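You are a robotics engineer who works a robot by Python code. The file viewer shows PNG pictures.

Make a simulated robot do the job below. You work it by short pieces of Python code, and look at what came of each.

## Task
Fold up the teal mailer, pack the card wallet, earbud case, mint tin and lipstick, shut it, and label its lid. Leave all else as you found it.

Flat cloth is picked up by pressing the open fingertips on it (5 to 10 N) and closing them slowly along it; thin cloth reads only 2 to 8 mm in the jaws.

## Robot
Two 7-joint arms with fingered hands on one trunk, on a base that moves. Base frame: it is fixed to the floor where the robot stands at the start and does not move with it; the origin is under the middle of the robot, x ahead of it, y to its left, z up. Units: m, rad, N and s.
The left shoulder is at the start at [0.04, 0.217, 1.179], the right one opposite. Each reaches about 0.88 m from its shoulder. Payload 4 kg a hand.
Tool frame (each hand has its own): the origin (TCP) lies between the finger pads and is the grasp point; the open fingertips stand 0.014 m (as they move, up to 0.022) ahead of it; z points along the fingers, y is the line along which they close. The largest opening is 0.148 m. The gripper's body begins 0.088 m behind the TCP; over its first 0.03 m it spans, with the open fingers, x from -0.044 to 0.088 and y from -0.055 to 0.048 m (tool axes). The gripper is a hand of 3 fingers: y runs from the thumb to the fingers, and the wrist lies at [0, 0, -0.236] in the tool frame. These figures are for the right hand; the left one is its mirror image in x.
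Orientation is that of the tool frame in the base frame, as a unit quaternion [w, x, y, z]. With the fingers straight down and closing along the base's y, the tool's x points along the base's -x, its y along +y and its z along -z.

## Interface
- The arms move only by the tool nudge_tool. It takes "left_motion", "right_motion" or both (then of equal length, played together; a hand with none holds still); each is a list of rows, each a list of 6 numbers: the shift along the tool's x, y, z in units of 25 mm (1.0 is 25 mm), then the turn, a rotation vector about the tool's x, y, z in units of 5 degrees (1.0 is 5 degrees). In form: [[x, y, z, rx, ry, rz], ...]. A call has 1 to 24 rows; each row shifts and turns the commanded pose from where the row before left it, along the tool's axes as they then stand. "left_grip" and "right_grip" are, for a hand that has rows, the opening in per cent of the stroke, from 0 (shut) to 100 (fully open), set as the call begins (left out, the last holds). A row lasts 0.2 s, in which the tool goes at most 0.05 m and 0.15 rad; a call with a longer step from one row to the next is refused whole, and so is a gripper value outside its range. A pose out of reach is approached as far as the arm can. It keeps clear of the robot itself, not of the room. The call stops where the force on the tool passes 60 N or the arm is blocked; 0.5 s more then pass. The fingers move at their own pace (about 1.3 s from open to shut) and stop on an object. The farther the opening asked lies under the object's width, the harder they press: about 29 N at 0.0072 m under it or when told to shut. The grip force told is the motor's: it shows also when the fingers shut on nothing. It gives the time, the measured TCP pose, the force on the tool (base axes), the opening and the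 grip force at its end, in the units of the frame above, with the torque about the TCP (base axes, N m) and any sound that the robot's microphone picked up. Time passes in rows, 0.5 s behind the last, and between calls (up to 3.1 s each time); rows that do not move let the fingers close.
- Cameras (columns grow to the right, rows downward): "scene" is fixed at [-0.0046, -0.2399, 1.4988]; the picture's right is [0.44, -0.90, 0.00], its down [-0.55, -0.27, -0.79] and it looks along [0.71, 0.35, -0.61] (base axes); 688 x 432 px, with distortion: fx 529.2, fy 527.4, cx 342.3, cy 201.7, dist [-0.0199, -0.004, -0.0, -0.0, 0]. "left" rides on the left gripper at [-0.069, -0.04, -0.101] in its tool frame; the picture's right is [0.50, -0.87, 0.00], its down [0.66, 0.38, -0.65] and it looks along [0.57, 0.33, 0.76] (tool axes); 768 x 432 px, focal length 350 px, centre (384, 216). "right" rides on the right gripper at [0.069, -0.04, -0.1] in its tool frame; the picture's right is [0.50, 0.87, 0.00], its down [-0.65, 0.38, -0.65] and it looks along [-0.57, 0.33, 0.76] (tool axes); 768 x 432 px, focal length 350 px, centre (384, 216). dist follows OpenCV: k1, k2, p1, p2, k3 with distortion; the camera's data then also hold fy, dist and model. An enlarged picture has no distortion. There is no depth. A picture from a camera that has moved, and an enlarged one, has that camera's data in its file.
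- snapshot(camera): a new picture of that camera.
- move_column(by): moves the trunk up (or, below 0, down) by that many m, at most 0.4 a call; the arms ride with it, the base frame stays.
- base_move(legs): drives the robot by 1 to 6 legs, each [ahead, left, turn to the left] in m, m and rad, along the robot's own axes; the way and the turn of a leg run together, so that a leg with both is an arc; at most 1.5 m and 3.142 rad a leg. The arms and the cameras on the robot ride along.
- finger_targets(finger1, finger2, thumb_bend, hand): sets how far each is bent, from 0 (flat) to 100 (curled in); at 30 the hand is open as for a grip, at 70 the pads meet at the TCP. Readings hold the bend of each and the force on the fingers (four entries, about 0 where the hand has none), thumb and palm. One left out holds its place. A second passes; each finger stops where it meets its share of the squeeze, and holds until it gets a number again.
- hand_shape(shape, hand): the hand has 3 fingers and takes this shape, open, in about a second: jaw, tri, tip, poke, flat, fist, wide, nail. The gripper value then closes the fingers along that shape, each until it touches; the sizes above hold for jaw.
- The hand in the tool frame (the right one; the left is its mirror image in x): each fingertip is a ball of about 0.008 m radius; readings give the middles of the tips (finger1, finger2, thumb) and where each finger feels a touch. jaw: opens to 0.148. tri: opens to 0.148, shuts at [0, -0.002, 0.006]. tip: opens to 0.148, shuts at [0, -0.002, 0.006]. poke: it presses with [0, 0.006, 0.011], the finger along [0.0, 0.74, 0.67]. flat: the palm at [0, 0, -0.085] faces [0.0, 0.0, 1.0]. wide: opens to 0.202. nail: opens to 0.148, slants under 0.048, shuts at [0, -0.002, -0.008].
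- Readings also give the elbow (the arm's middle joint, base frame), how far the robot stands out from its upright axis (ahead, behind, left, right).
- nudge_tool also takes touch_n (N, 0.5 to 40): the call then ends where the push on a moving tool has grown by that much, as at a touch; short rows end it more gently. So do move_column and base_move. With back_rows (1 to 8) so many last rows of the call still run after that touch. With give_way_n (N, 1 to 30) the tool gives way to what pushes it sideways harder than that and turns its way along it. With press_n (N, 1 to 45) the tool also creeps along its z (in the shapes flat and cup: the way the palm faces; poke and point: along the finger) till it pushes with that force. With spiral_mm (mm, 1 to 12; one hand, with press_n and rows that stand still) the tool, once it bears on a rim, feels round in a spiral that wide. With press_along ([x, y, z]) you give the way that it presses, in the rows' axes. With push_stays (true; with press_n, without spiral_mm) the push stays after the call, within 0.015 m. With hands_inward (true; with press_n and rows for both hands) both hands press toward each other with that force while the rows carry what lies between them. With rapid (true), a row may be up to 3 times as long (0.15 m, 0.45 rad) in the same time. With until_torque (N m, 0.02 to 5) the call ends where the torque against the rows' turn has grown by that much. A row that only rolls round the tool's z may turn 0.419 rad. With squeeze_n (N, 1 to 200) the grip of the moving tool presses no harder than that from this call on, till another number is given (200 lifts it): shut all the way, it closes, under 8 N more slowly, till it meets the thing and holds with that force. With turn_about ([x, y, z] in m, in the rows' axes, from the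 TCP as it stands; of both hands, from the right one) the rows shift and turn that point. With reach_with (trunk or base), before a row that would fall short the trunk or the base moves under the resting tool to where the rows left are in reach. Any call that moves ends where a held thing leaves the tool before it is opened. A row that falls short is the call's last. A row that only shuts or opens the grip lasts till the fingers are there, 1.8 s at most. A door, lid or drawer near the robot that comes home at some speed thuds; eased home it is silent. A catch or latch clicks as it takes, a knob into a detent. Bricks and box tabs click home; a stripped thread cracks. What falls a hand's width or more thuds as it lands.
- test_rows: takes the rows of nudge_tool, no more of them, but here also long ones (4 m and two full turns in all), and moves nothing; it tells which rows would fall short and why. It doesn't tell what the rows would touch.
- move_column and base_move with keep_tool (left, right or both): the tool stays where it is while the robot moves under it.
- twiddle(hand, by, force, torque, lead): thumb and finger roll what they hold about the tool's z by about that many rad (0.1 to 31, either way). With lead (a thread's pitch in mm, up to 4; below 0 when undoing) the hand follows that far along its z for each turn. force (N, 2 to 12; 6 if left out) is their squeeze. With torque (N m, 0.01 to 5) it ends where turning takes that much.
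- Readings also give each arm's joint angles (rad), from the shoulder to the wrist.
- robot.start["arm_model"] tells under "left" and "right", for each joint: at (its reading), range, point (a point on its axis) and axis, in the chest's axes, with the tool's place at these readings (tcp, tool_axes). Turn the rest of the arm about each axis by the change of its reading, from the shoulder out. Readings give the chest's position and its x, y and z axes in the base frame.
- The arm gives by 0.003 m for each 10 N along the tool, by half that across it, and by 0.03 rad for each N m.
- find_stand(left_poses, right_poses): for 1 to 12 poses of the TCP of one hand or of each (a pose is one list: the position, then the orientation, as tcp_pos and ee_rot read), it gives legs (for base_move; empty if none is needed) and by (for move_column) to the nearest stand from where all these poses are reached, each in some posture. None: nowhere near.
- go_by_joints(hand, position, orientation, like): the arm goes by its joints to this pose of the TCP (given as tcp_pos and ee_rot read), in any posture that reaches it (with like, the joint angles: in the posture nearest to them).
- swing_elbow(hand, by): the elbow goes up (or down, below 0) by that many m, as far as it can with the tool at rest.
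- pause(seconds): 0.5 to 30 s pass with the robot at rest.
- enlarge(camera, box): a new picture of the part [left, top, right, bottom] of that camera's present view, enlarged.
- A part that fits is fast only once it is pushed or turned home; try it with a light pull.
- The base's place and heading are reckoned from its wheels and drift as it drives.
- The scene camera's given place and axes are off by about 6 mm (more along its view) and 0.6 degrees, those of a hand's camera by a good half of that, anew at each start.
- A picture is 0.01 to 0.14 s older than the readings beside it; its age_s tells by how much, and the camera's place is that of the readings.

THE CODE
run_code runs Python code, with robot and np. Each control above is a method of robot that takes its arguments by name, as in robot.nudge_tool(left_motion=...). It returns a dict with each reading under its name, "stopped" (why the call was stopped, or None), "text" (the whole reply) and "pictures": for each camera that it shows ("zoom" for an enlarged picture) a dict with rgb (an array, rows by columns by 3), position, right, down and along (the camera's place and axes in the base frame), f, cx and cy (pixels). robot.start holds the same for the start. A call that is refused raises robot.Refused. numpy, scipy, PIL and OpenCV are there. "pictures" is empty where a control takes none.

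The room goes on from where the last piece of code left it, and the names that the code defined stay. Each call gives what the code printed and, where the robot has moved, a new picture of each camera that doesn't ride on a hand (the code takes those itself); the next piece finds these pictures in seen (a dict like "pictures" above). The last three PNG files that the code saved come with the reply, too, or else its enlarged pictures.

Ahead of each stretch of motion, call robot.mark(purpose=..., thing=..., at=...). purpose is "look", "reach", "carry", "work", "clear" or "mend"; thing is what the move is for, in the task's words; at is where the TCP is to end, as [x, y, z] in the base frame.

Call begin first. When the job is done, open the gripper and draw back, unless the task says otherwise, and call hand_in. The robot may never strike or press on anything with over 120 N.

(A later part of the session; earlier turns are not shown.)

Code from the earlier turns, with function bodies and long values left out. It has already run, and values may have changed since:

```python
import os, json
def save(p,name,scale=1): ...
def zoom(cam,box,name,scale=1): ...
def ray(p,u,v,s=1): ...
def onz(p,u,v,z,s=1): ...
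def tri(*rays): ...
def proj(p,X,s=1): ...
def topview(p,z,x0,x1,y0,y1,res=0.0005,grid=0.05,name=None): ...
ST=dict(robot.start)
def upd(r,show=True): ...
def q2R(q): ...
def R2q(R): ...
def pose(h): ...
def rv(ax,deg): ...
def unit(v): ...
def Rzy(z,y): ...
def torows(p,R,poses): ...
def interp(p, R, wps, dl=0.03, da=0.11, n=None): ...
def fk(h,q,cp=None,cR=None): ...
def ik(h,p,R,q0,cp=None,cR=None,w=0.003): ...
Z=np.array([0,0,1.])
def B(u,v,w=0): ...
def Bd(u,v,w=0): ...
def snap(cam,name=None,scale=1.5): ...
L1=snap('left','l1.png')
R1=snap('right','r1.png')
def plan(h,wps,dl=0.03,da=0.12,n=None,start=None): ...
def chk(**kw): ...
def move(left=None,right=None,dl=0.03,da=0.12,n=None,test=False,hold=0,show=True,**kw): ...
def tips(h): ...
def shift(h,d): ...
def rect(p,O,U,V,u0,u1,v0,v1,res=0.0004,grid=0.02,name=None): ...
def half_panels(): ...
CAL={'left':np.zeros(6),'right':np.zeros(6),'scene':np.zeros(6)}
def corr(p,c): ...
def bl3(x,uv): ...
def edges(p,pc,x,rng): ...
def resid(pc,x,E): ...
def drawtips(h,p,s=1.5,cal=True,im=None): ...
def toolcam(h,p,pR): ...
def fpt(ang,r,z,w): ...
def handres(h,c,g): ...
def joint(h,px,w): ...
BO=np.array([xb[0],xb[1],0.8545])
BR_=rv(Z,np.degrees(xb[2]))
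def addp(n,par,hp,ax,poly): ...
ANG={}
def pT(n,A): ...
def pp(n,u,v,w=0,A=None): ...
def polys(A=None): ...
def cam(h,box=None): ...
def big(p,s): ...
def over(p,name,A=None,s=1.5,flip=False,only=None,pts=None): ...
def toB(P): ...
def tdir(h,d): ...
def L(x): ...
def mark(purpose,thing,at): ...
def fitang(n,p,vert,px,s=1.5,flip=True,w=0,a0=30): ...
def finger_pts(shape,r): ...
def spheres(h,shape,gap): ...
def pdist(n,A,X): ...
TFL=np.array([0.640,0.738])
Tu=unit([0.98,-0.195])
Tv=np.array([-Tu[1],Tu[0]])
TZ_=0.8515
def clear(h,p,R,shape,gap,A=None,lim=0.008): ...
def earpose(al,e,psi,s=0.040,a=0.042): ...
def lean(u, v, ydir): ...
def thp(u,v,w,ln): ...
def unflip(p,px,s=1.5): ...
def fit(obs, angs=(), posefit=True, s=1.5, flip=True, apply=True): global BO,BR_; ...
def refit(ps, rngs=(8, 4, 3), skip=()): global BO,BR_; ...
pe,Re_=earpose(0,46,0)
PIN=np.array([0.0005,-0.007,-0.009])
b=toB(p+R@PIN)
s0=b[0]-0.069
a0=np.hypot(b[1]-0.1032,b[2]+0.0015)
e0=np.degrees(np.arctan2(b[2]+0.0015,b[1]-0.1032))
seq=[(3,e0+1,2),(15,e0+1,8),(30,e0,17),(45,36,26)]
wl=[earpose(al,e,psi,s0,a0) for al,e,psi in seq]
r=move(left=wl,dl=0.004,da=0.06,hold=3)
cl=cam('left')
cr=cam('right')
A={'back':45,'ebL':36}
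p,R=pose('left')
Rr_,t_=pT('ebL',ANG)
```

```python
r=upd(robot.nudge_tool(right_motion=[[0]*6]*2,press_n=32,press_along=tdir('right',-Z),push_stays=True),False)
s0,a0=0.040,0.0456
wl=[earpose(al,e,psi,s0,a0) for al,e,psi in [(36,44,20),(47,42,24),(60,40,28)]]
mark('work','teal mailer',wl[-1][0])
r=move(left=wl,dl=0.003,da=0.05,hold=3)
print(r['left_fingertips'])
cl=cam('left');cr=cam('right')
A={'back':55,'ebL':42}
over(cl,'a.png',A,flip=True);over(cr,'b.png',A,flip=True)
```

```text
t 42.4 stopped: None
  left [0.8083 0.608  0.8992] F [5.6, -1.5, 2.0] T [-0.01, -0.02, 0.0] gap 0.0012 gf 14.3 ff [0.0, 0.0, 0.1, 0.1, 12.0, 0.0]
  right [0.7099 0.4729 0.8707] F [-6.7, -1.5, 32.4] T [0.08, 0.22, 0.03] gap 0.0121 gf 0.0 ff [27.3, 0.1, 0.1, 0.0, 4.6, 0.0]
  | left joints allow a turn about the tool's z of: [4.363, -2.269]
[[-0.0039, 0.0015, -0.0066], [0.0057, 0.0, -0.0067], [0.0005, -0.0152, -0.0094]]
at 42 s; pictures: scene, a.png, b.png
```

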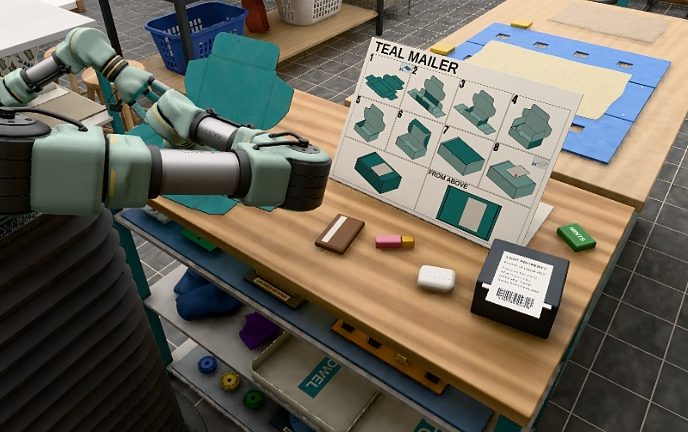

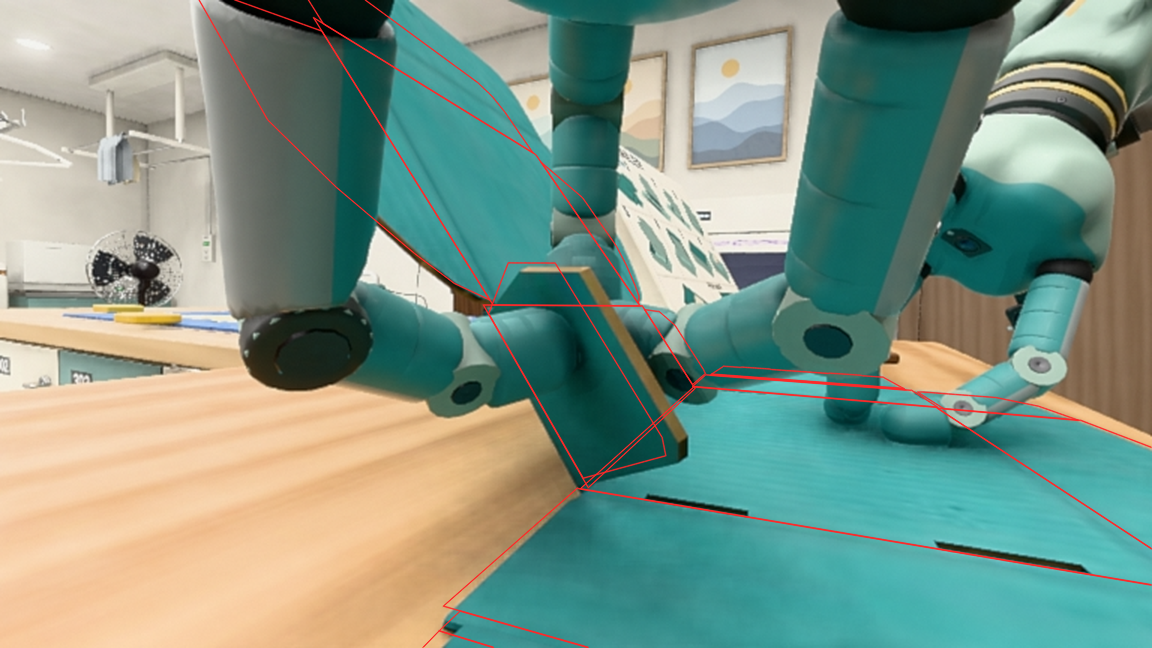

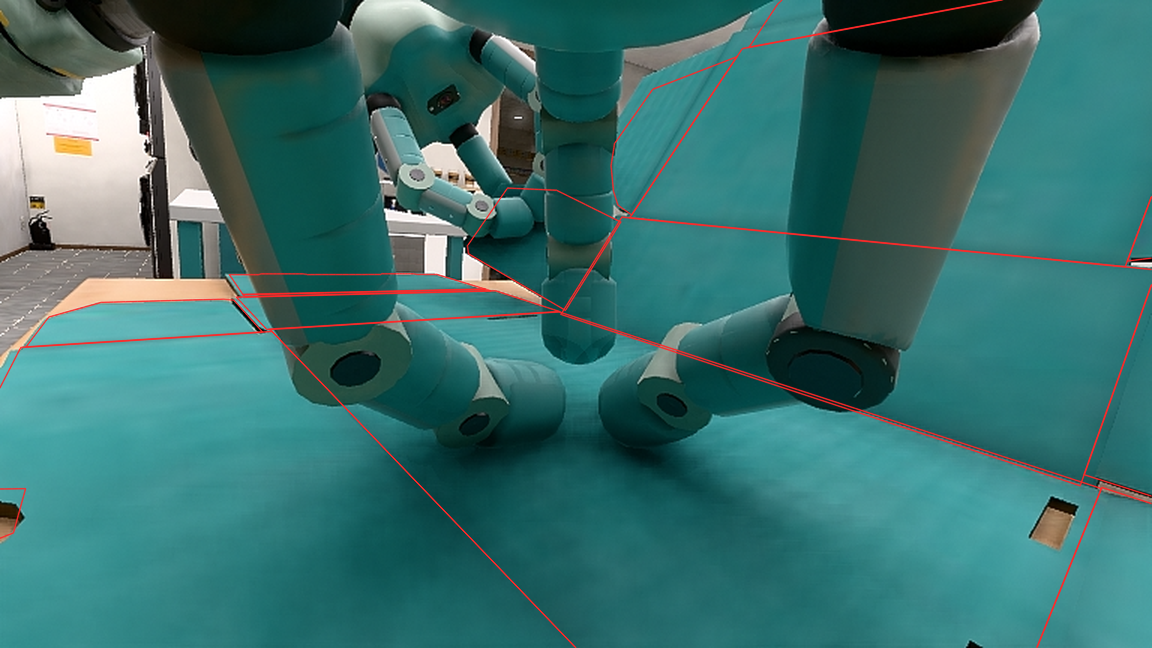

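```python
ANG.update(back=54,ebL=44,lid=-1)
fit([(cl,'floor',(49.5,99.3),(647,496)),(cl,'floor',(21.5,99.3),(747,512)),(cl,'floor',(-21.5,99.3),(936,545)),(cl,'floor',(-49.5,99.3),(1085,570)),(cl,'ebL',(114,165,-1.5),(586,269)),(cl,'ebL',(74,165,-1.5),(684,441)),
 (cr,'floor',(49.5,-97.5),(1050,497)),(cr,'floor',(49.5,-101),(1078,502)),(cr,'floor',(21.5,-101),(1060,550)),(cr,'floor',(21.5,-97.5),(1029,540)),(cr,'iL',(-62,236.5),(226,275)),(cr,'oL',(-68.5,169),(233,300)),(cr,'back',(133,-95),(1129,262)),(cr,'back',(133,95),(627,214))],angs=('back','ebL'))
p,R=pose('left'); Rr_,t_=pT('ebL',ANG); print((p+R@PIN-t_)@Rr_-[0.069,0.1032,-0.0015])
q=np.array(ST['left_joint angles'])
for al,e,psi in [(70,42,32),(82,42,36),(93,42,40)]:
    p,R=earpose(al,e,psi,s0,a0); q,er=ik('left',p,R,q)
    print(al,e,psi,toB(p),q.round(2),round(er,4),clear('left',p,R,'nail',0.008,{'back':al,'ebL':e}))
def tiploc(h,gap,shape='jaw'):
    m=1 if h=='right' else -1; t=finger_pts(shape,gap/2+0.008)[0]
    return [fpt(a,t[0],t[1],0)*[m,1,1] for a in(30,150,-90)]
def fork(al,e,beta,roll,gap=0.088,vA=0.112,sA=0.112):
    A={'back':al,'ebL':e,'lid':beta,'dL':0}
    a=pp('dL',0.069+sA,vA,-0.0015-0.0098,A)
    f1,f2,th=tiploc('left',gap); d=np.linalg.norm(f1-th)
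    ss=np.linspace(0.015,0.06,200); Rr_,t_=pT('ebL',{**ANG,**A}); bb=np.stack([0.069+ss,np.full(200,0.158),np.full(200,0.0083)],1)@Rr_.T+t_
    i=np.argmin(abs(np.linalg.norm(bb-a,axis=1)-d)); b=bb[i]
    e1=unit(b-a); n=pT('back',{**ANG,**A})[0][:,2]; e2=unit(n-e1*(n@e1)); e2=rv(e1,roll)@e2
    t1=unit(f1-th); t2=unit(f2-(f1+th)/2)
    R=np.stack([e1,e2,np.cross(e1,e2)],1)@np.stack([t1,t2,np.cross(t1,t2)],1).T
    return a-R@th,R,ss[i]
for al,e,beta,roll in [(60,24,0,0),(60,24,0,10),(60,24,0,-10),(75,15,11,0),(90,3,12,0),(105,-3,13,0),(118,-3,14,0),(118,-3,14,10),(118,-3,14,-10)]:
    p,R,sB=fork(al,e,beta,roll); q,er=ik('left',p,R,q); A={'back':al,'ebL':e,'lid':beta}
    print(al,e,roll,round(sB,3),toB(p),BR_.T@R[:,2],q.round(2),round(er,4),clear('left',p,R,'jaw',0.088,A),'| R',clear('right',*pose('right'),'jaw',0.011,A,0.02))
```

```text
shift [ 0. -1.] yaw 0.18 {'back': np.float64(58.3), 'ebL': np.float64(45.5)} res [ 1.  4. -2.  4. -3.  6. -5.  7.  1.  7.  1. -0. -5.  1.  2. -2.  5.  3. -2.  3. -2.  0. -2.  3. -2.  6. -0.  2.] BO [0.7369 0.4871 0.8545] hd -5.29
[ 0.0393  0.0465 -0.0023]
70 42 32 [0.052  0.1269 0.0417] [ 0.7   0.64 -0.62  1.82 -2.34  1.45  1.18] 0.0 ['ebL/th.tip0 -4']
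82 42 36 [0.043  0.1272 0.0368] [ 0.61  0.66 -0.61  1.94 -2.46  1.35  1.19] 0.0 ['ebL/th.tip0 -4']
93 42 40 [0.036  0.1275 0.0307] [ 0.53  0.67 -0.61  2.03 -2.6   1.26  1.2 ] 0.0 ['ebL/th.tip0 -4']
60 24 0 0.041 [0.0846 0.1304 0.0932] [-0.2324 -0.8854 -0.4026] [ 1.1   0.39 -0.69  0.73 -1.95  2.15 -0.74] 0.0006 ['ebL/f1.tip -5', 'dL/th.tip0 1'] | R ['floor/f1.tip0 -2', 'front/f1.mid0 12', 'table/f1.tip0 1']
60 24 10 0.041 [0.0864 0.1347 0.0938] [-0.3278 -0.9087 -0.2585] [ 1.24  0.26 -0.85  0.2  -2.    2.47 -1.25] 0.0075 ['ebL/f1.tip -7', 'dL/th.tip0 1'] | R ['floor/f1.tip0 -2', 'front/f1.mid0 12', 'table/f1.tip0 1']
60 24 -10 0.041 [0.0831 0.1262 0.0919] [-0.1301 -0.8351 -0.5344] [ 0.99  0.4  -0.48  1.03 -2.2   2.11 -0.51] 0.0002 ['ebL/f1.tip -3', 'dL/th.mid0 -2'] | R ['floor/f1.tip0 -2', 'front/f1.mid0 12', 'table/f1.tip0 1']
75 15 0 0.037 [0.0556 0.1347 0.0891] [-0.1242 -0.8774 -0.4633] [ 0.87  0.46 -0.43  1.18 -2.09  2.06 -0.86] 0.0 ['ebL/f1.tip -4', 'dL/th.tip0 1'] | R ['floor/f1.tip0 -2', 'front/f1.mid0 12', 'table/f1.tip0 1']
90 3 0 0.036 [0.0369 0.138  0.0794] [-0.     -0.8607 -0.5091] [ 0.73  0.51 -0.36  1.45 -2.1   1.91 -1.01] 0.0 ['ebL/f1.tip -1', 'dL/th.tip0 1'] | R ['floor/f1.tip0 -2', 'front/f1.mid0 12', 'table/f1.tip0 1']
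105 -3 0 0.036 [0.0197 0.1394 0.0673] [ 0.1337 -0.8563 -0.4989] [ 0.57  0.53 -0.27  1.66 -2.11  1.75 -1.16] 0.0 ['ebL/f1.tip -0', 'dL/th.tip0 1'] | R ['floor/f1.tip0 -2', 'front/f1.mid0 12', 'table/f1.tip0 1']
118 -3 0 0.036 [0.0052 0.1396 0.054 ] [ 0.2425 -0.8562 -0.4561] [ 0.42  0.53 -0.2   1.79 -2.12  1.61 -1.29] 0.0 ['ebL/f1.tip -0', 'dL/th.tip0 1'] | R ['floor/f1.tip0 -2', 'front/f1.mid0 12', 'lid/body 3', 'tuck/wrist -11', 'dR/body 11', 'table/f1.tip0 1']
118 -3 10 0.036 [0.0055 0.1434 0.0566] [ 0.0817 -0.8485 -0.5229] [ 0.57  0.57 -0.32  1.66 -2.08  1.76 -1.38] 0.0 ['ebL/f1.tip -3', 'dL/th.tip0 1'] | R ['floor/f1.tip0 -2', 'front/f1.mid0 12', 'lid/body 3', 'tuck/wrist -11', 'dR/body 11', 'table/f1.tip0 1']
118 -3 -10 0.036 [0.0058 0.1356 0.0516] [ 0.396  -0.838  -0.3755] [ 0.29  0.44 -0.08  1.9  -2.2   1.5  -1.24] 0.0 ['ebL/f1.tip0 0', 'dL/th.tip0 1'] | R ['floor/f1.tip0 -2', 'front/f1.mid0 12', 'lid/body 3', 'tuck/wrist -11', 'dR/body 11', 'table/f1.tip0 1']
at 42 s; pictures: none, as the robot has not moved
```

```python
s0,a0=0.0393,0.0465
wl=[earpose(al,e,psi,s0,a0) for al,e,psi in [(70,43,32),(81,43,36),(91,43,39)]]
mark('work','teal mailer',wl[-1][0])
r=move(left=wl,dl=0.004,da=0.06,hold=1)
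cl1=cam('left');cr1=cam('right'); over(cl1,'c.png',{'back':89},flip=True)
wl=[earpose(al,e,psi,s0,a0) for al,e,psi in [(80,40,36),(68,34,33)]]
mark('clear','teal mailer',wl[-1][0])
r=move(left=wl,n=4,left_grip=24)
cl=cam('left');cr=cam('right')
A={'back':60,'ebL':24}
over(cl,'a.png',A,flip=True);over(cr,'b.png',A,flip=True)
```

```text
t 44.8 stopped: None
  left [0.7832 0.6107 0.8877] F [2.7, -1.6, 4.1] T [-0.02, -0.04, -0.04] gap 0.0011 gf 14.0 ff [0.0, 0.0, 0.1, 0.0, 11.5, 0.1]
  right [0.7103 0.4731 0.8705] F [-4.7, -1.9, 31.3] T [0.13, 0.25, 0.08] gap 0.0129 gf 0.2 ff [29.1, 0.1, 0.1, 0.1, 2.0, 0.0]
  | left joints allow a turn about the tool's z of: [5.411, -2.269]
t 47.2 stopped: None
  left [0.8054 0.6134 0.8911] F [0.0, 0.8, -1.2] T [0.01, -0.02, -0.01] gap 0.0427 gf 0.2 ff [0.1, 0.0, 0.1, 0.1, 0.3, 0.0]
  right [0.711  0.4724 0.8707] F [-4.8, -1.7, 31.6] T [0.09, 0.24, -0.03] gap 0.012 gf 0.0 ff [28.1, 0.0, 0.0, 0.1, 3.3, 0.0]
  | left joints allow a turn about the tool's z of: [4.014, -2.443]
at 47 s; pictures: scene, c.png, a.png, b.png
```

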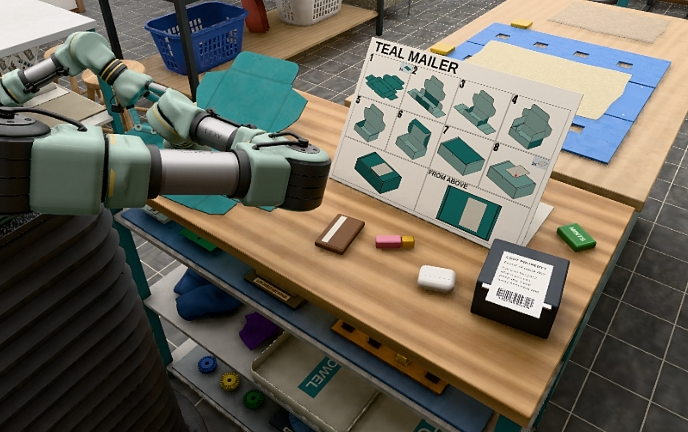

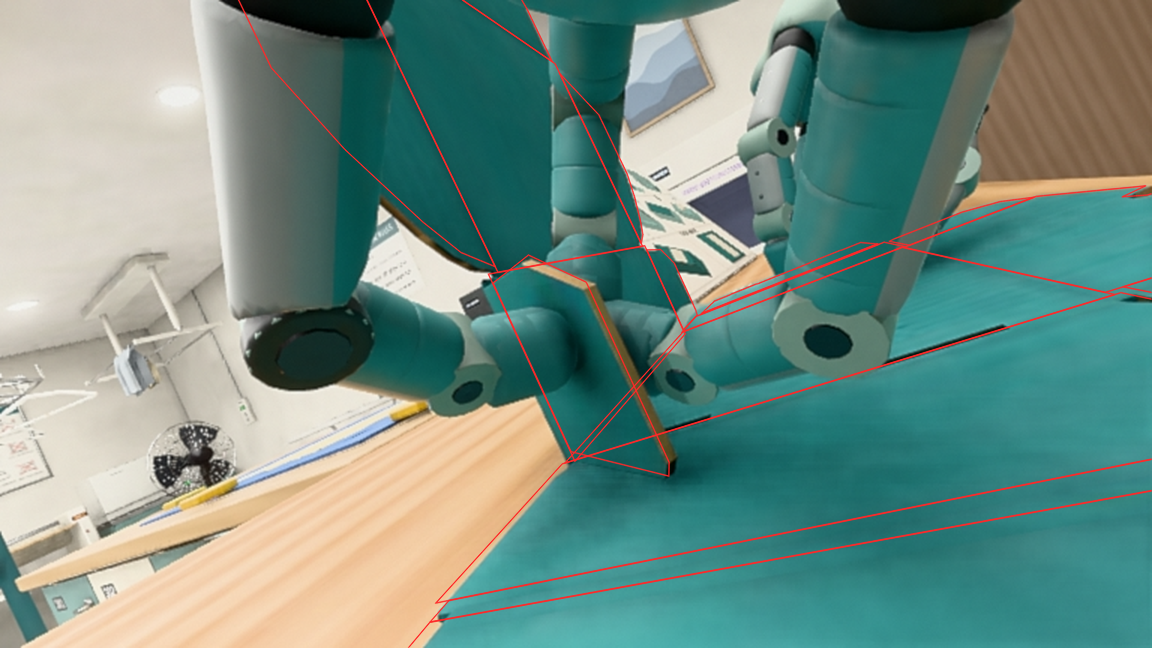

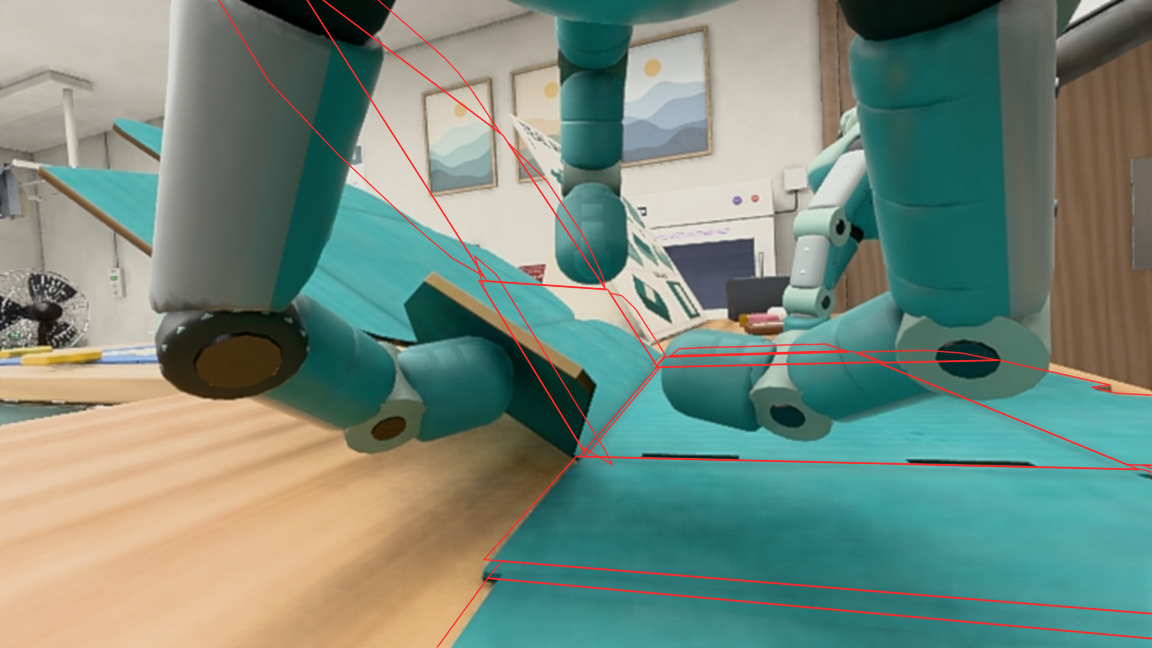

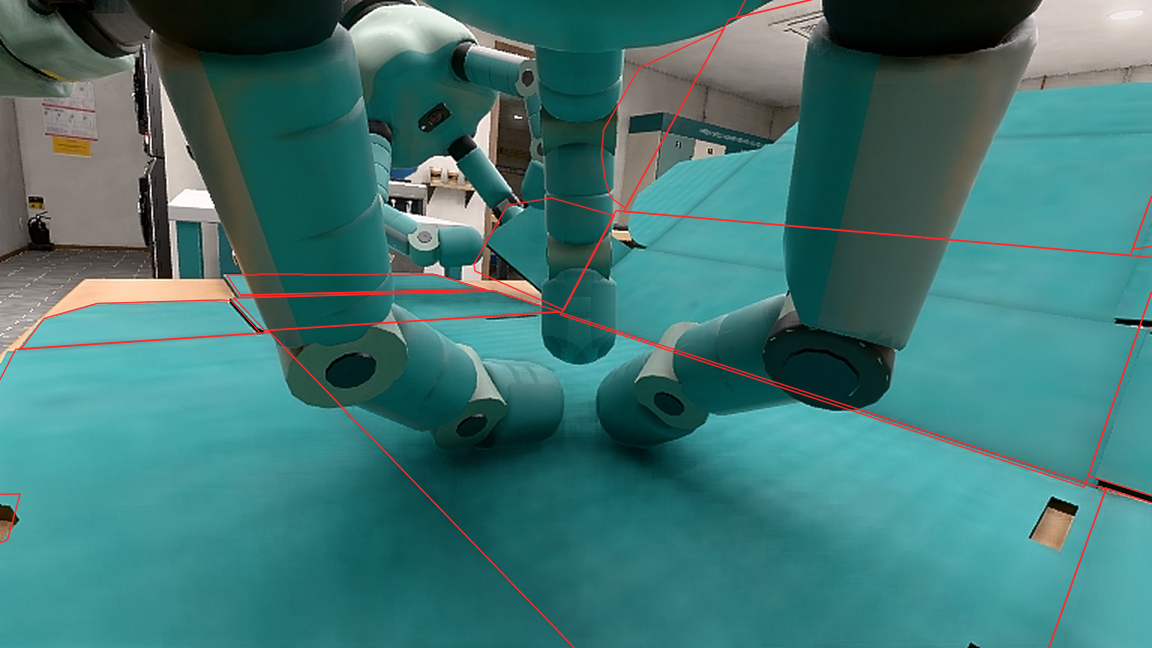

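```python
ANG.update(back=35,ebL=42,lid=-2)
fit([(cl,'floor',(49.5,99.3),(643,455)),(cl,'floor',(21.5,99.3),(738,457)),(cl,'floor',(-21.5,99.3),(907,461)),(cl,'floor',(-49.5,99.3),(1034,464)),(cl,'ebL',(114,165,-1.5),(429,277)),(cl,'ebL',(74,165,-1.5),(579,375)),(cl,'dL',(238,149),(44,166)),
 (cr,'floor',(49.5,-97.5),(1050,497)),(cr,'floor',(49.5,-101),(1078,502)),(cr,'floor',(21.5,-101),(1060,550)),(cr,'floor',(21.5,-97.5),(1029,540)),(cr,'iL',(-62,236.5),(224,275)),(cr,'back',(133,-95),(1115,320)),(cr,'back',(133,95),(645,246))],angs=('back','ebL','lid'))
over(cl,'a.png',flip=True); print(toB(tips('left')))
```

```text
shift [-0.6 -0.1] yaw -0.0 {'back': np.float64(34.4), 'ebL': np.float64(33.6), 'lid': np.float64(-1.5)} res [ 0.  3. -2.  3. -2.  3. -1.  4.  3.  3. -1. -0.  1.  0. -5. -0.  2. -3.  4.  2. -2.  1. -1.  0. -1.  2. -1. -1.] BO [0.7364 0.487  0.8545] hd -5.29
[[0.0311 0.1404 0.0318]
 [0.0591 0.1202 0.0602]
 [0.0794 0.1551 0.033 ]]
at 47 s; pictures: a.png
```

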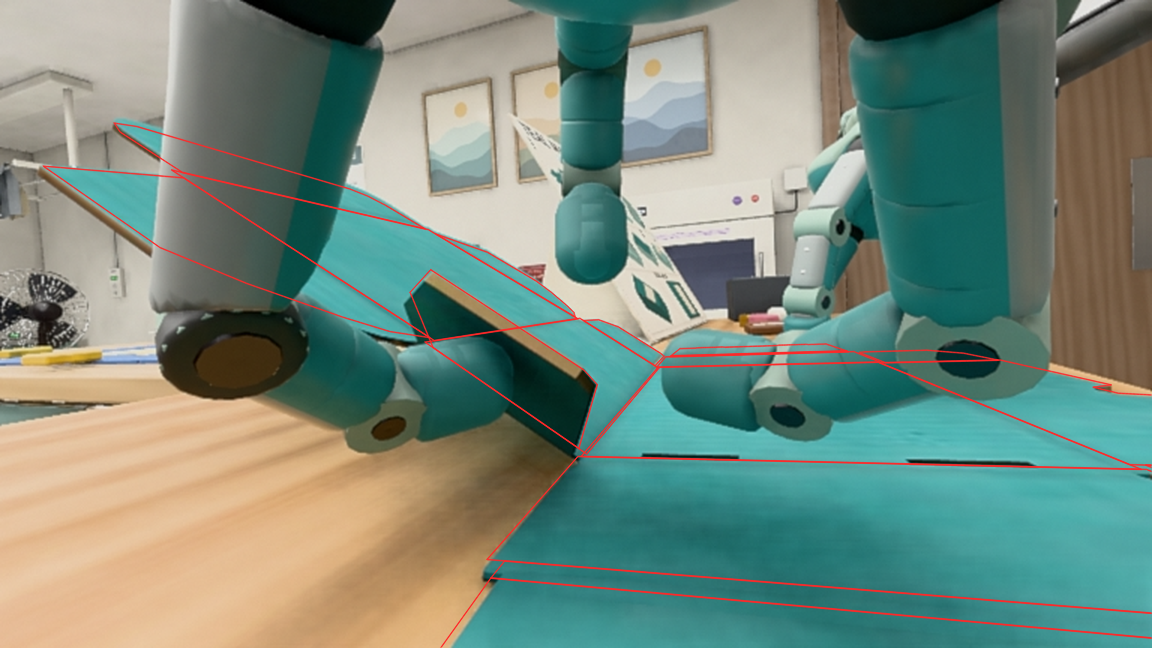

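```python
ANG['ebL']=27
R1c=corr(R1,CAL['right']); L1c=corr(L1,CAL['left'])
e=[onz(R1c,u,v,TZ_,1.5) for u,v in[(1150,340),(845,3),(1095,285),(650,600),(850,497)]]+[onz(L1c,u,v,TZ_,1.5) for u,v in[(822,274),(1150,168),(800,200)]]
print(np.array(e)); print([(round((x[:2]-TFL)@Tu,4),round((x[:2]-TFL)@Tv,4)) for x in e])
BOsave=BO.copy(); BO=B(-0.03,0,0)
def fork(al,e,beta,roll,vA=0.118,vB=0.158,dA=0,dB=0,dl=0,gap=0.088,sA=0.112):
    A={'back':al,'ebL':e,'lid':beta,'dL':dl}
    a=pp('dL',0.069+sA,vA,-0.0015-0.0095-dA,A)
    f1,f2,th=tiploc('left',gap); d=np.linalg.norm(f1-th)
    ss=np.linspace(0.005,0.06,200); Rr_,t_=pT('ebL',{**ANG,**A}); bb=np.stack([0.069+ss,np.full(200,vB),np.full(200,0.008+dB)],1)@Rr_.T+t_
    i=np.argmin(abs(np.linalg.norm(bb-a,axis=1)-d)); b=bb[i]
    e1=unit(b-a); n=pT('back',{**ANG,**A})[0][:,2]; e2=unit(n-e1*(n@e1)); e2=rv(e1,roll)@e2
    t1=unit(f1-th); t2=unit(f2-(f1+th)/2)
    R=np.stack([e1,e2,np.cross(e1,e2)],1)@np.stack([t1,t2,np.cross(t1,t2)],1).T
    return a-R@th,R,ss[i]
q=np.array(ST['left_joint angles'])
for al,e,beta,roll,vB,dA,dB,dl in [(34,27,-1.5,-5,0.14,0.004,0.012,0),(34,27,-1.5,5,0.14,0.004,0.012,0),(34,27,-1.5,-5,0.15,0.004,0.012,0),(50,27,3,-5,0.15,0,0.006,3),(65,22,7,-6,0.156,0,0.002,6),(80,8,10,-6,0.158,0,0,9),(92,-3,12,-6,0.158,0,0,10),(105,-4,13,-6,0.158,0,0,10),(120,-4,13,-6,0.158,0,0,10),(130,-4,13,-6,0.158,0,0,10)]:
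    p,R,sB=fork(al,e,beta,roll,0.118,vB,dA,dB,dl); q,er=ik('left',p,R,q); A={'back':al,'ebL':e,'lid':beta,'dL':dl}
    print(al,e,roll,round(sB,3),toB(p),BR_.T@R[:,2],q.round(2),round(er,4),clear('left',p,R,'jaw',0.088,A))
BO=BOsave
```

```text
[[0.6403 0.7465 0.8515]
 [0.5779 0.4383 0.8515]
 [0.6269 0.6715 0.8515]
 [1.1178 0.656  0.8515]
 [0.8598 0.7063 0.8515]
 [0.6406 0.7525 0.8515]
 [0.6075 0.5882 0.8515]
 [0.6976 0.7458 0.8515]]
[(np.float64(-0.0014), np.float64(0.0084)), (np.float64(-0.0024), np.float64(-0.3061)), (np.float64(0.0001), np.float64(-0.0678)), (np.float64(0.4846), np.float64(0.0129)), (np.float64(0.2218), np.float64(0.0118)), (np.float64(-0.0022), np.float64(0.0143)), (np.float64(-0.0026), np.float64(-0.1533)), (np.float64(0.0549), np.float64(0.0189))]
34 27 -5 0.038 [0.1253 0.1242 0.0756] [-0.0913 -0.9847 -0.1486] [ 0.96  0.37 -0.55  0.68 -1.73  2.   -0.19] 0.0004 ['ebL/f1.mid -2', 'dL/th.mid0 4', 'table/cam 7']
34 27 5 0.038 [0.1257 0.1287 0.0748] [-0.0913 -0.9955  0.0254] [ 1.03  0.3  -0.59  0.33 -1.71  2.21 -0.52] 0.0005 ['ebL/f1.mid -6', 'dL/th.tip0 4', 'table/cam -4']
34 27 -5 0.043 [0.1278 0.1263 0.0789] [-0.2034 -0.954  -0.2203] [ 1.19  0.26 -0.78  0.22 -1.87  2.29 -0.53] 0.0009 ['ebL/f1.mid0 3', 'dL/th.mid0 4']
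50 27 -5 0.035 [0.0951 0.1289 0.0889] [-0.1202 -0.957  -0.264 ] [ 0.87  0.45 -0.47  1.01 -1.84  1.98 -0.36] 0.0002 ['ebL/f1.mid0 -3', 'dL/th.tip0 0']
65 22 -6 0.033 [0.0686 0.1332 0.0903] [-0.0708 -0.921  -0.383 ] [ 0.78  0.52 -0.44  1.31 -1.88  1.87 -0.49] 0.0 ['ebL/f1.tip -2', 'dL/th.tip0 0']
80 8 -6 0.032 [0.0473 0.1388 0.0809] [ 0.027  -0.8974 -0.4404] [ 0.66  0.59 -0.39  1.55 -1.9   1.73 -0.75] 0.0 ['ebL/f1.tip -1', 'dL/th.tip0 0']
92 -3 -6 0.031 [0.0347 0.1414 0.0711] [ 0.1196 -0.8948 -0.4302] [ 0.54  0.62 -0.34  1.68 -1.9   1.6  -0.98] 0.0 ['ebL/f1.tip0 -0', 'dL/th.tip0 0']
105 -4 -6 0.031 [0.0194 0.1417 0.061 ] [ 0.2132 -0.895  -0.3917] [ 0.4   0.62 -0.26  1.8  -1.9   1.47 -1.13] 0.0 ['ebL/f1.tip0 -0', 'dL/th.tip0 0']
120 -4 -6 0.031 [0.0049 0.1417 0.0461] [ 0.3073 -0.895  -0.3232] [ 0.25  0.6  -0.19  1.88 -1.89  1.33 -1.36] 0.0 ['ebL/f1.tip0 -0', 'dL/th.tip0 0']
130 -4 -6 0.031 [-0.0024  0.1417  0.0342] [ 0.3588 -0.895  -0.2649] [ 0.16  0.57 -0.15  1.89 -1.85  1.24 -1.56] 0.0 ['efL/f2.mid 2', 'ebL/f1.tip0 -0', 'dL/th.tip0 0', 'oL/f2.tip -8', 'sL/f2.mid -6', 'iL/f2.prox0 -6', 'table/f2.tip0 -7']
at 47 s; pictures: none, as the robot has not moved
```

```python
TFL=np.array([0.6385,0.7515])
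SLIDE=Bd(-0.036,0.028,0)
BOsave=BO.copy(); BO=BO+SLIDE
pf,Rf,_=fork(34,27,-1.5,-6,0.118,0.148,0.005,0.014); pre=pf+Bd(0.0,0.075,0.012)
BO=BOsave
pl,Rl=pose('left'); pr,Rr=pose('right')
wl=[(pl-Rl[:,2]*0.035+Bd(0,0.012,0),Rl),(pre,Rf)]
RV=Rzy(-Z,Bd(0,1,0)); PH=B(0,-0.224,0.014)
wr=[(pr+[0,0,0.028],Rr),(B(-0.02,-0.13,0.05),lean(-0.25,-0.25,(-0.15,1,0))),(PH+[0,0,0.012],RV)]
for (p,R),(p2,R2_) in zip(interp(pl,Rl,wl,n=10),interp(pr,Rr,wr,n=10)): print(clear('left',p,R,'jaw',0.07,lim=0.004),clear('right',p2,R2_,'jaw',0.05,lim=0.004))
move(left=wl,right=wr,dl=0.02,da=0.1,test=True)
```

```text
[] []
[] []
[] []
[] []
[] []
[] []
[] []
[] []
[] []
[] []
rows 13
TEST: left hand would fall short: row 13 (row 13: the arm is stretched; short by 0.005 m and 0.052 rad; the last pose is in reach with the trunk moved by -0.05 m; with reach_with the robot looks for a place from which the rows are in reach)
left fingertips at the last pose, as now bent (base frame): [[0.83, 0.721, 0.937], [0.853, 0.706, 0.972], [0.878, 0.709, 0.929]]
right fingertips at the last pose, as now bent (base frame): [[0.704, 0.273, 0.862], [0.727, 0.271, 0.861], [0.713, 0.251, 0.861]]
at 49 s; pictures: scene
```

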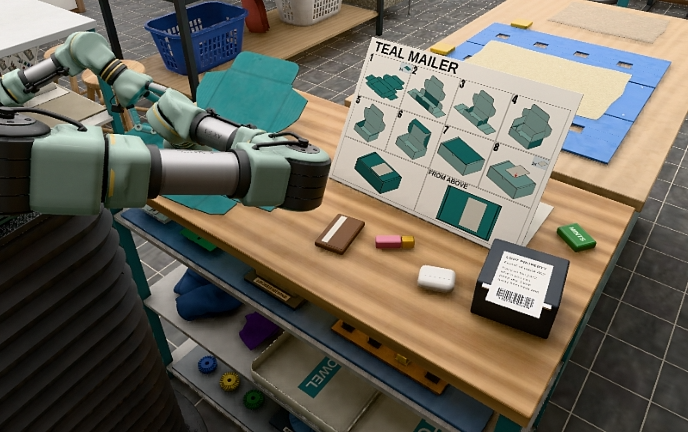

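```python
import re
def cmdpose(h):
    t=robot.test_rows(**{h+'_motion':[[0.0]*6]})['text']
    T=np.array(json.loads(re.search(h+r' fingertips at the last pose[^:]*: (\[\[.*?\]\])',t).group(1)))
    p,R=pose(h); d=(T-tips(h)).mean(0); return p+d,R
def move(left=None,right=None,dl=0.03,da=0.12,n=None,test=False,hold=0,show=True,cmd=True,**kw):
    S={h:(cmdpose(h) if cmd else pose(h)) for h,w in(('left',left),('right',right)) if w}
    ns=[len(plan(h,w,dl,da,start=S[h])[0]) for h,w in(('left',left),('right',right)) if w]
    n=n or max(ns); a={}
    for h,w in(('left',left),('right',right)):
        if w: a[h+'_motion']=plan(h,w,dl,da,n,start=S[h])[0]+[[0.0]*6]*hold
    if test: print('rows',n); return chk(**a)
    return upd(robot.nudge_tool(**a,**kw),show)
print(cmdpose('left')[0]-pose('left')[0],cmdpose('right')[0]-pose('right')[0])
BOsave=BO.copy(); BO=BO+SLIDE
pf,Rf,_=fork(34,27,-1.5,-9,0.118,0.138,0.005,0.015); pre=pf+Bd(-0.012,0.07,0.016)
print(clear('left',pf,Rf,'jaw',0.088),ik('left',pf,Rf,np.array(ST['left_joint angles'])))
BO=BOsave
wl=[(pl-Rl[:,2]*0.035+Bd(0,0.012,0),Rl),(pre,Rf)]
move(left=wl,right=wr,dl=0.02,da=0.1,test=True)
```

```text
[-0.0001 -0.0001 -0.0005] [ 0.0003  0.0008 -0.0162]
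['ebL/f1.mid 2', 'dL/th.mid0 5'] (array([ 0.9263,  0.4437, -0.544 ,  0.7788, -1.7226,  1.9637, -0.0792]), np.float64(0.0003196094327548477))
rows 13
TEST: every row is in reach
left fingertips at the last pose, as now bent (base frame): [[0.814, 0.711, 0.937], [0.836, 0.7, 0.974], [0.863, 0.704, 0.932]]
right fingertips at the last pose, as now bent (base frame): [[0.703, 0.272, 0.879], [0.727, 0.27, 0.877], [0.713, 0.25, 0.878]]
at 52 s; pictures: scene
```

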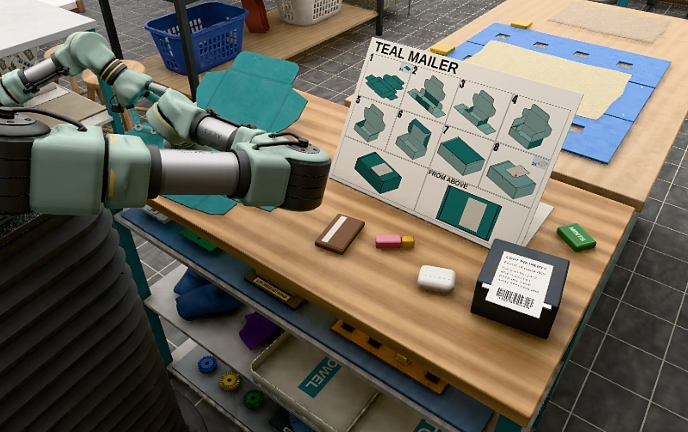

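```python
mark('clear','teal mailer',wl[0][0])
r=move(left=wl[:1],right=wr[:1],n=3,show=False)
mark('reach','teal mailer',PH)
r=move(left=wl[1:],right=wr[1:],dl=0.02,da=0.1,left_grip=59.5,right_grip=57,squeeze_n=200)
print(toB(tips('left')),toB(tips('right')))
cl=cam('left');cr=cam('right')
over(cl,'a.png',flip=True);over(cr,'b.png',flip=True)
```

```text
t 56.4 stopped: None
  left [0.8349 0.6983 0.9467] F [0.0, 0.5, 1.5] T [-0.02, -0.03, 0.02] gap 0.088 gf 0.0 ff [0.1, 0.0, 0.0, 0.0, 0.1, 0.0]
  right [0.7149 0.2638 0.8823] F [-0.3, -0.1, 1.0] T [-0.02, 0.03, 0.0] gap 0.0841 gf 0.0 ff [0.0, 0.0, 0.1, 0.1, 0.1, 0.1]
  | left joints allow a turn about the tool's z of: [2.793, -3.142]
  | right joints allow a turn about the tool's z of: [1.396, -5.236]
[[0.0326 0.2213 0.068 ]
 [0.0801 0.2031 0.1416]
 [0.1224 0.2164 0.0637]] [[-0.0435 -0.1994  0.0213]
 [ 0.0425 -0.1988  0.0214]
 [-0.0008 -0.2743  0.0219]]
at 56 s; pictures: scene, a.png, b.png
```

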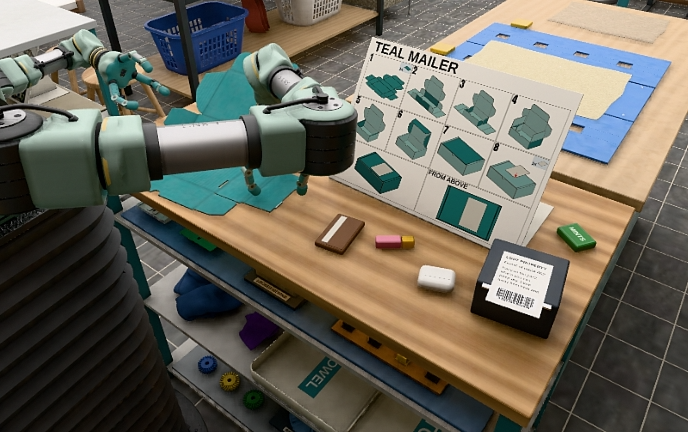

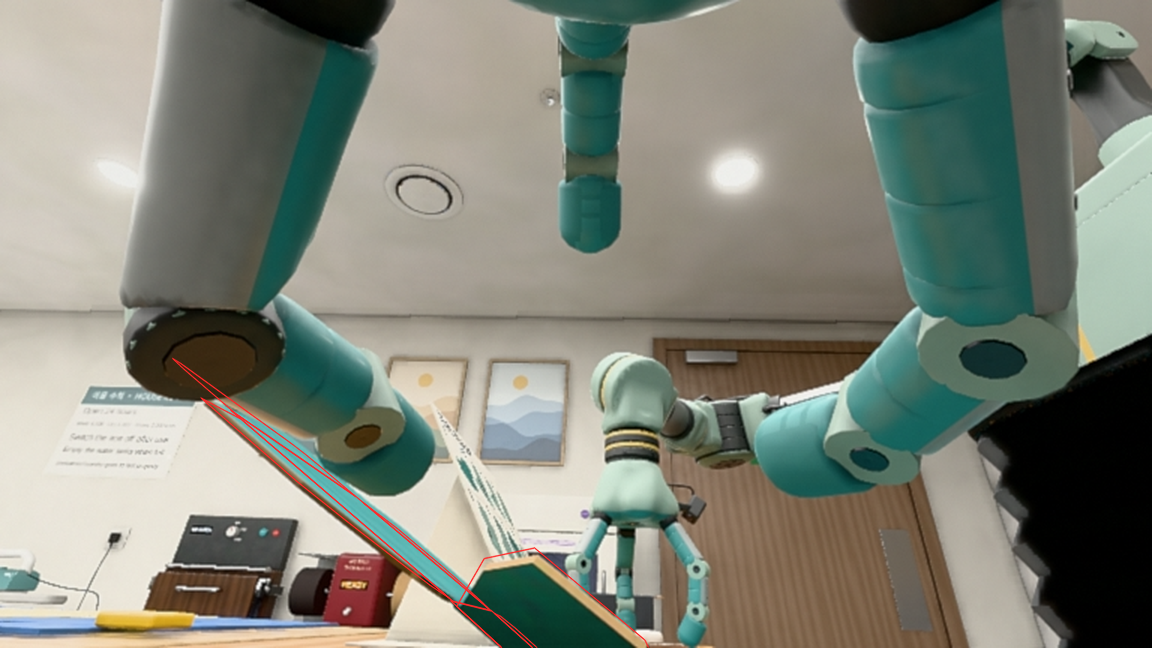

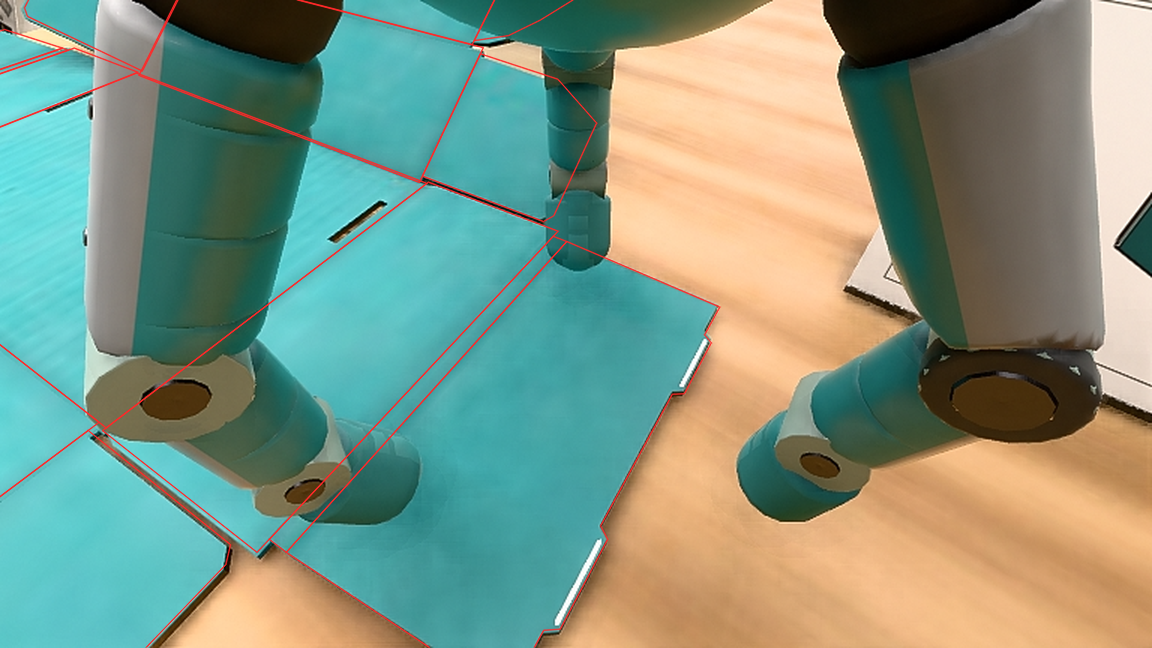

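```python
p,R=pose('right'); mark('reach','teal mailer',p-[0,0,0.014])
r=move(right=[(p-[0,0,0.012],R)],n=2,hold=1,show=False)
r=upd(robot.nudge_tool(right_motion=[[0]*6]*2,press_n=7,press_along=tdir('right',-Z)))
p0,R=pose('right'); mark('carry','teal mailer',p0+SLIDE)
rows=torows(p0,R,interp(p0,R,[(p0+SLIDE,R)],n=6))
r=upd(robot.nudge_tool(right_motion=rows,press_n=7,press_along=tdir('right',-Z)))
mark('work','teal mailer',pose('right')[0])
r=upd(robot.nudge_tool(right_motion=[[0]*6]*2,press_n=26,press_along=tdir('right',-Z),push_stays=True))
d=pose('right')[0]-p0; BO=BO+[d[0],d[1],0]
cl=cam('left');cr=cam('right')
over(cl,'a.png',flip=True);over(cr,'b.png',flip=True)
```

```text
t 58.3 stopped: None
  left [0.8347 0.6984 0.9466] F [-0.8, -0.1, -0.6] T [-0.01, -0.04, 0.0] gap 0.088 gf 0.0 ff [0.0, 0.1, 0.0, 0.0, 0.0, 0.0]
  right [0.7163 0.2643 0.8685] F [0.3, -1.1, 7.6] T [0.19, -0.04, -0.02] gap 0.0836 gf 0.0 ff [3.3, 4.1, 0.0, 0.0, 0.1, 0.0]
  | right joints allow a turn about the tool's z of: [1.396, -5.236]
t 60.2 stopped: None
  left [0.835  0.6983 0.9466] F [-0.3, 0.0, -0.5] T [0.0, 0.02, 0.02] gap 0.088 gf 0.0 ff [0.0, 0.0, 0.0, 0.1, 0.0, 0.0]
  right [0.6827 0.2951 0.8686] F [1.5, -2.1, 7.4] T [0.18, -0.12, -0.04] gap 0.0851 gf 0.0 ff [2.8, 4.8, 0.0, 0.0, 0.0, 0.0]
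  | right joints allow a turn about the tool's z of: [1.222, -5.411]
t 61.2 stopped: None
  left [0.8355 0.6974 0.9475] F [-0.7, -0.5, -0.3] T [-0.02, -0.01, 0.02] gap 0.088 gf 0.2 ff [0.0, 0.0, 0.1, 0.0, 0.0, 0.0]
  right [0.6846 0.2953 0.8665] F [-1.2, -2.5, 22.5] T [0.53, 0.08, -0.02] gap 0.0854 gf 0.2 ff [12.1, 10.2, 0.0, 0.0, 0.1, 0.0]
  | right joints allow a turn about the tool's z of: [1.222, -5.411]
at 61 s; pictures: scene, a.png, b.png
```

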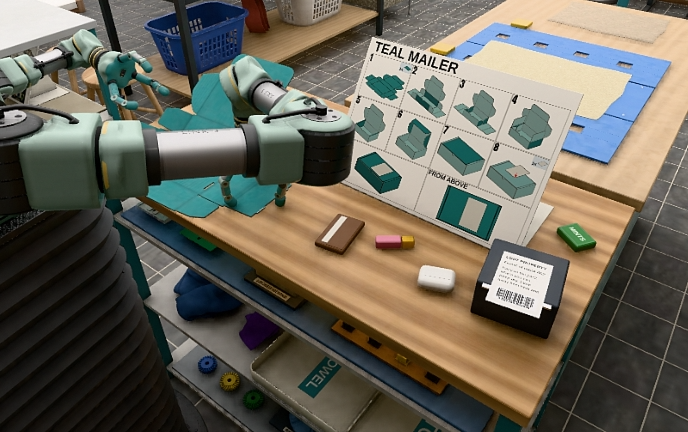

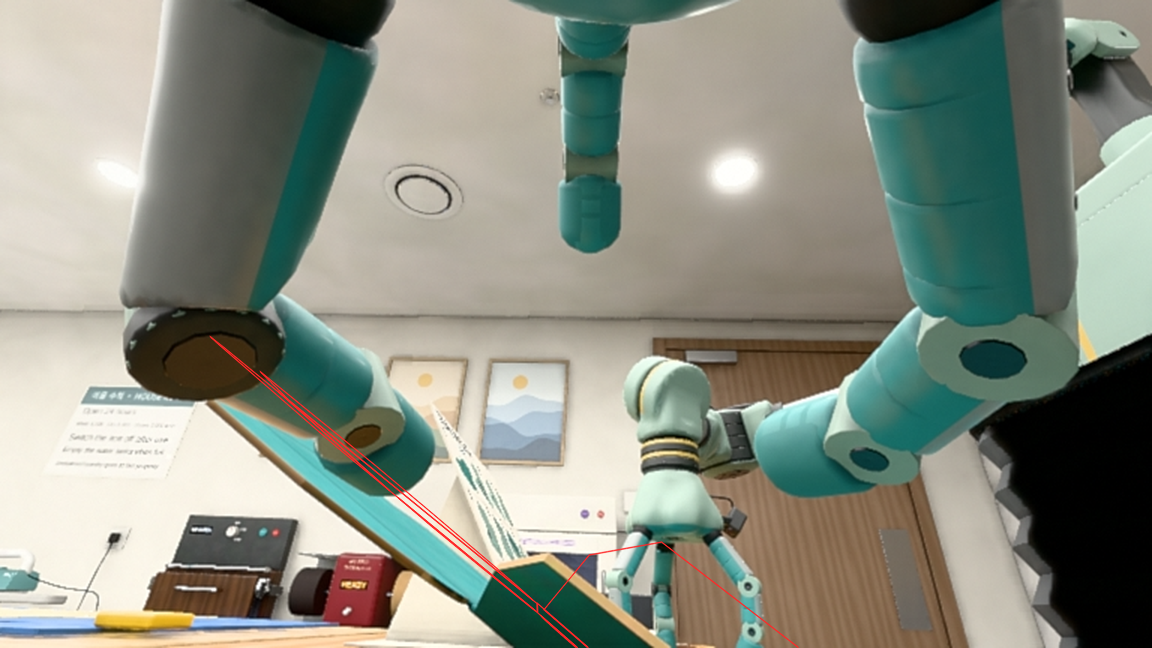

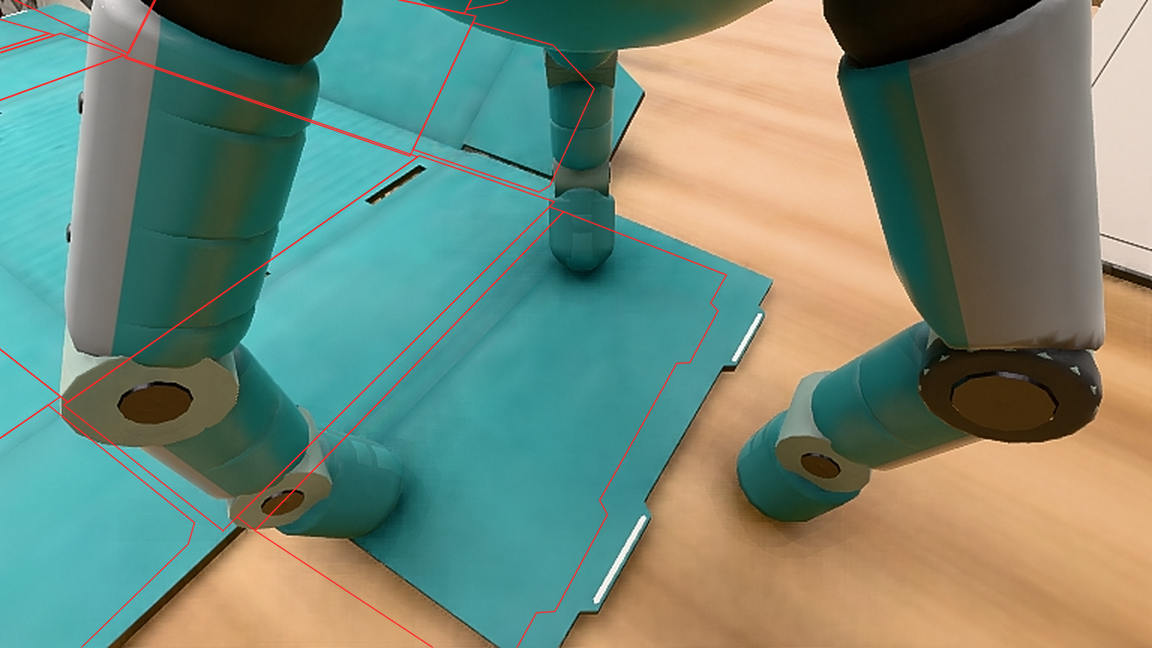

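```python
ANG['ebL']=23
fit([(cr,'iR',(62,-236.5),(772,280)),(cr,'iR',(46,-239.5),(764,310)),(cr,'iR',(24,-239.5),(734,365)),(cr,'iR',(-24,-239.5),(649,514)),(cr,'iR',(-46,-239.5),(597,610)),(cr,'floor',(49.5,-99.3),(423,167)),(cr,'floor',(21.5,-99.3),(370,203)),(cr,'floor',(68.5,-101),(464,148)),
 (cl,'ebL',(114,165,0),(551,553)),(cl,'back',(132,101,-3),(474,610)),(cl,'dL',(238,149,-1.5),(207,402))],angs=('back','ebL'))
over(cl,'a.png',flip=True);over(cr,'b.png',flip=True)
def tedge(u,v): x=B(u,v)[:2]-TFL; return round(float(x@Tu),4),round(float(x@Tv),4)
print('front wall edge',tedge(-0.133,0.06),tedge(-0.133,-0.06),'left end',tedge(-0.05,0.242),tedge(0.05,0.242)); print(toB(tips('right')))
```

```text
shift [ 16.8 -12. ] yaw -3.03 {'back': np.float64(33.8), 'ebL': np.float64(24.0)} res [ 0.  1.  1. -5. -1. -1. -3. -1. -3.  2.  1. -1.  3. -1.  7.  0. -1. -0.  6. -0.  1.  3.] BO [0.7214 0.506  0.8545] hd -8.33
front wall edge (-0.0067, -0.1715) (-0.0005, -0.2913) left end (0.0669, 0.0145) (0.1668, 0.0196)
[[-0.0564 -0.1899  0.0072]
 [ 0.0372 -0.1876  0.0076]
 [-0.0033 -0.2637  0.0053]]
at 61 s; pictures: a.png, b.png
```

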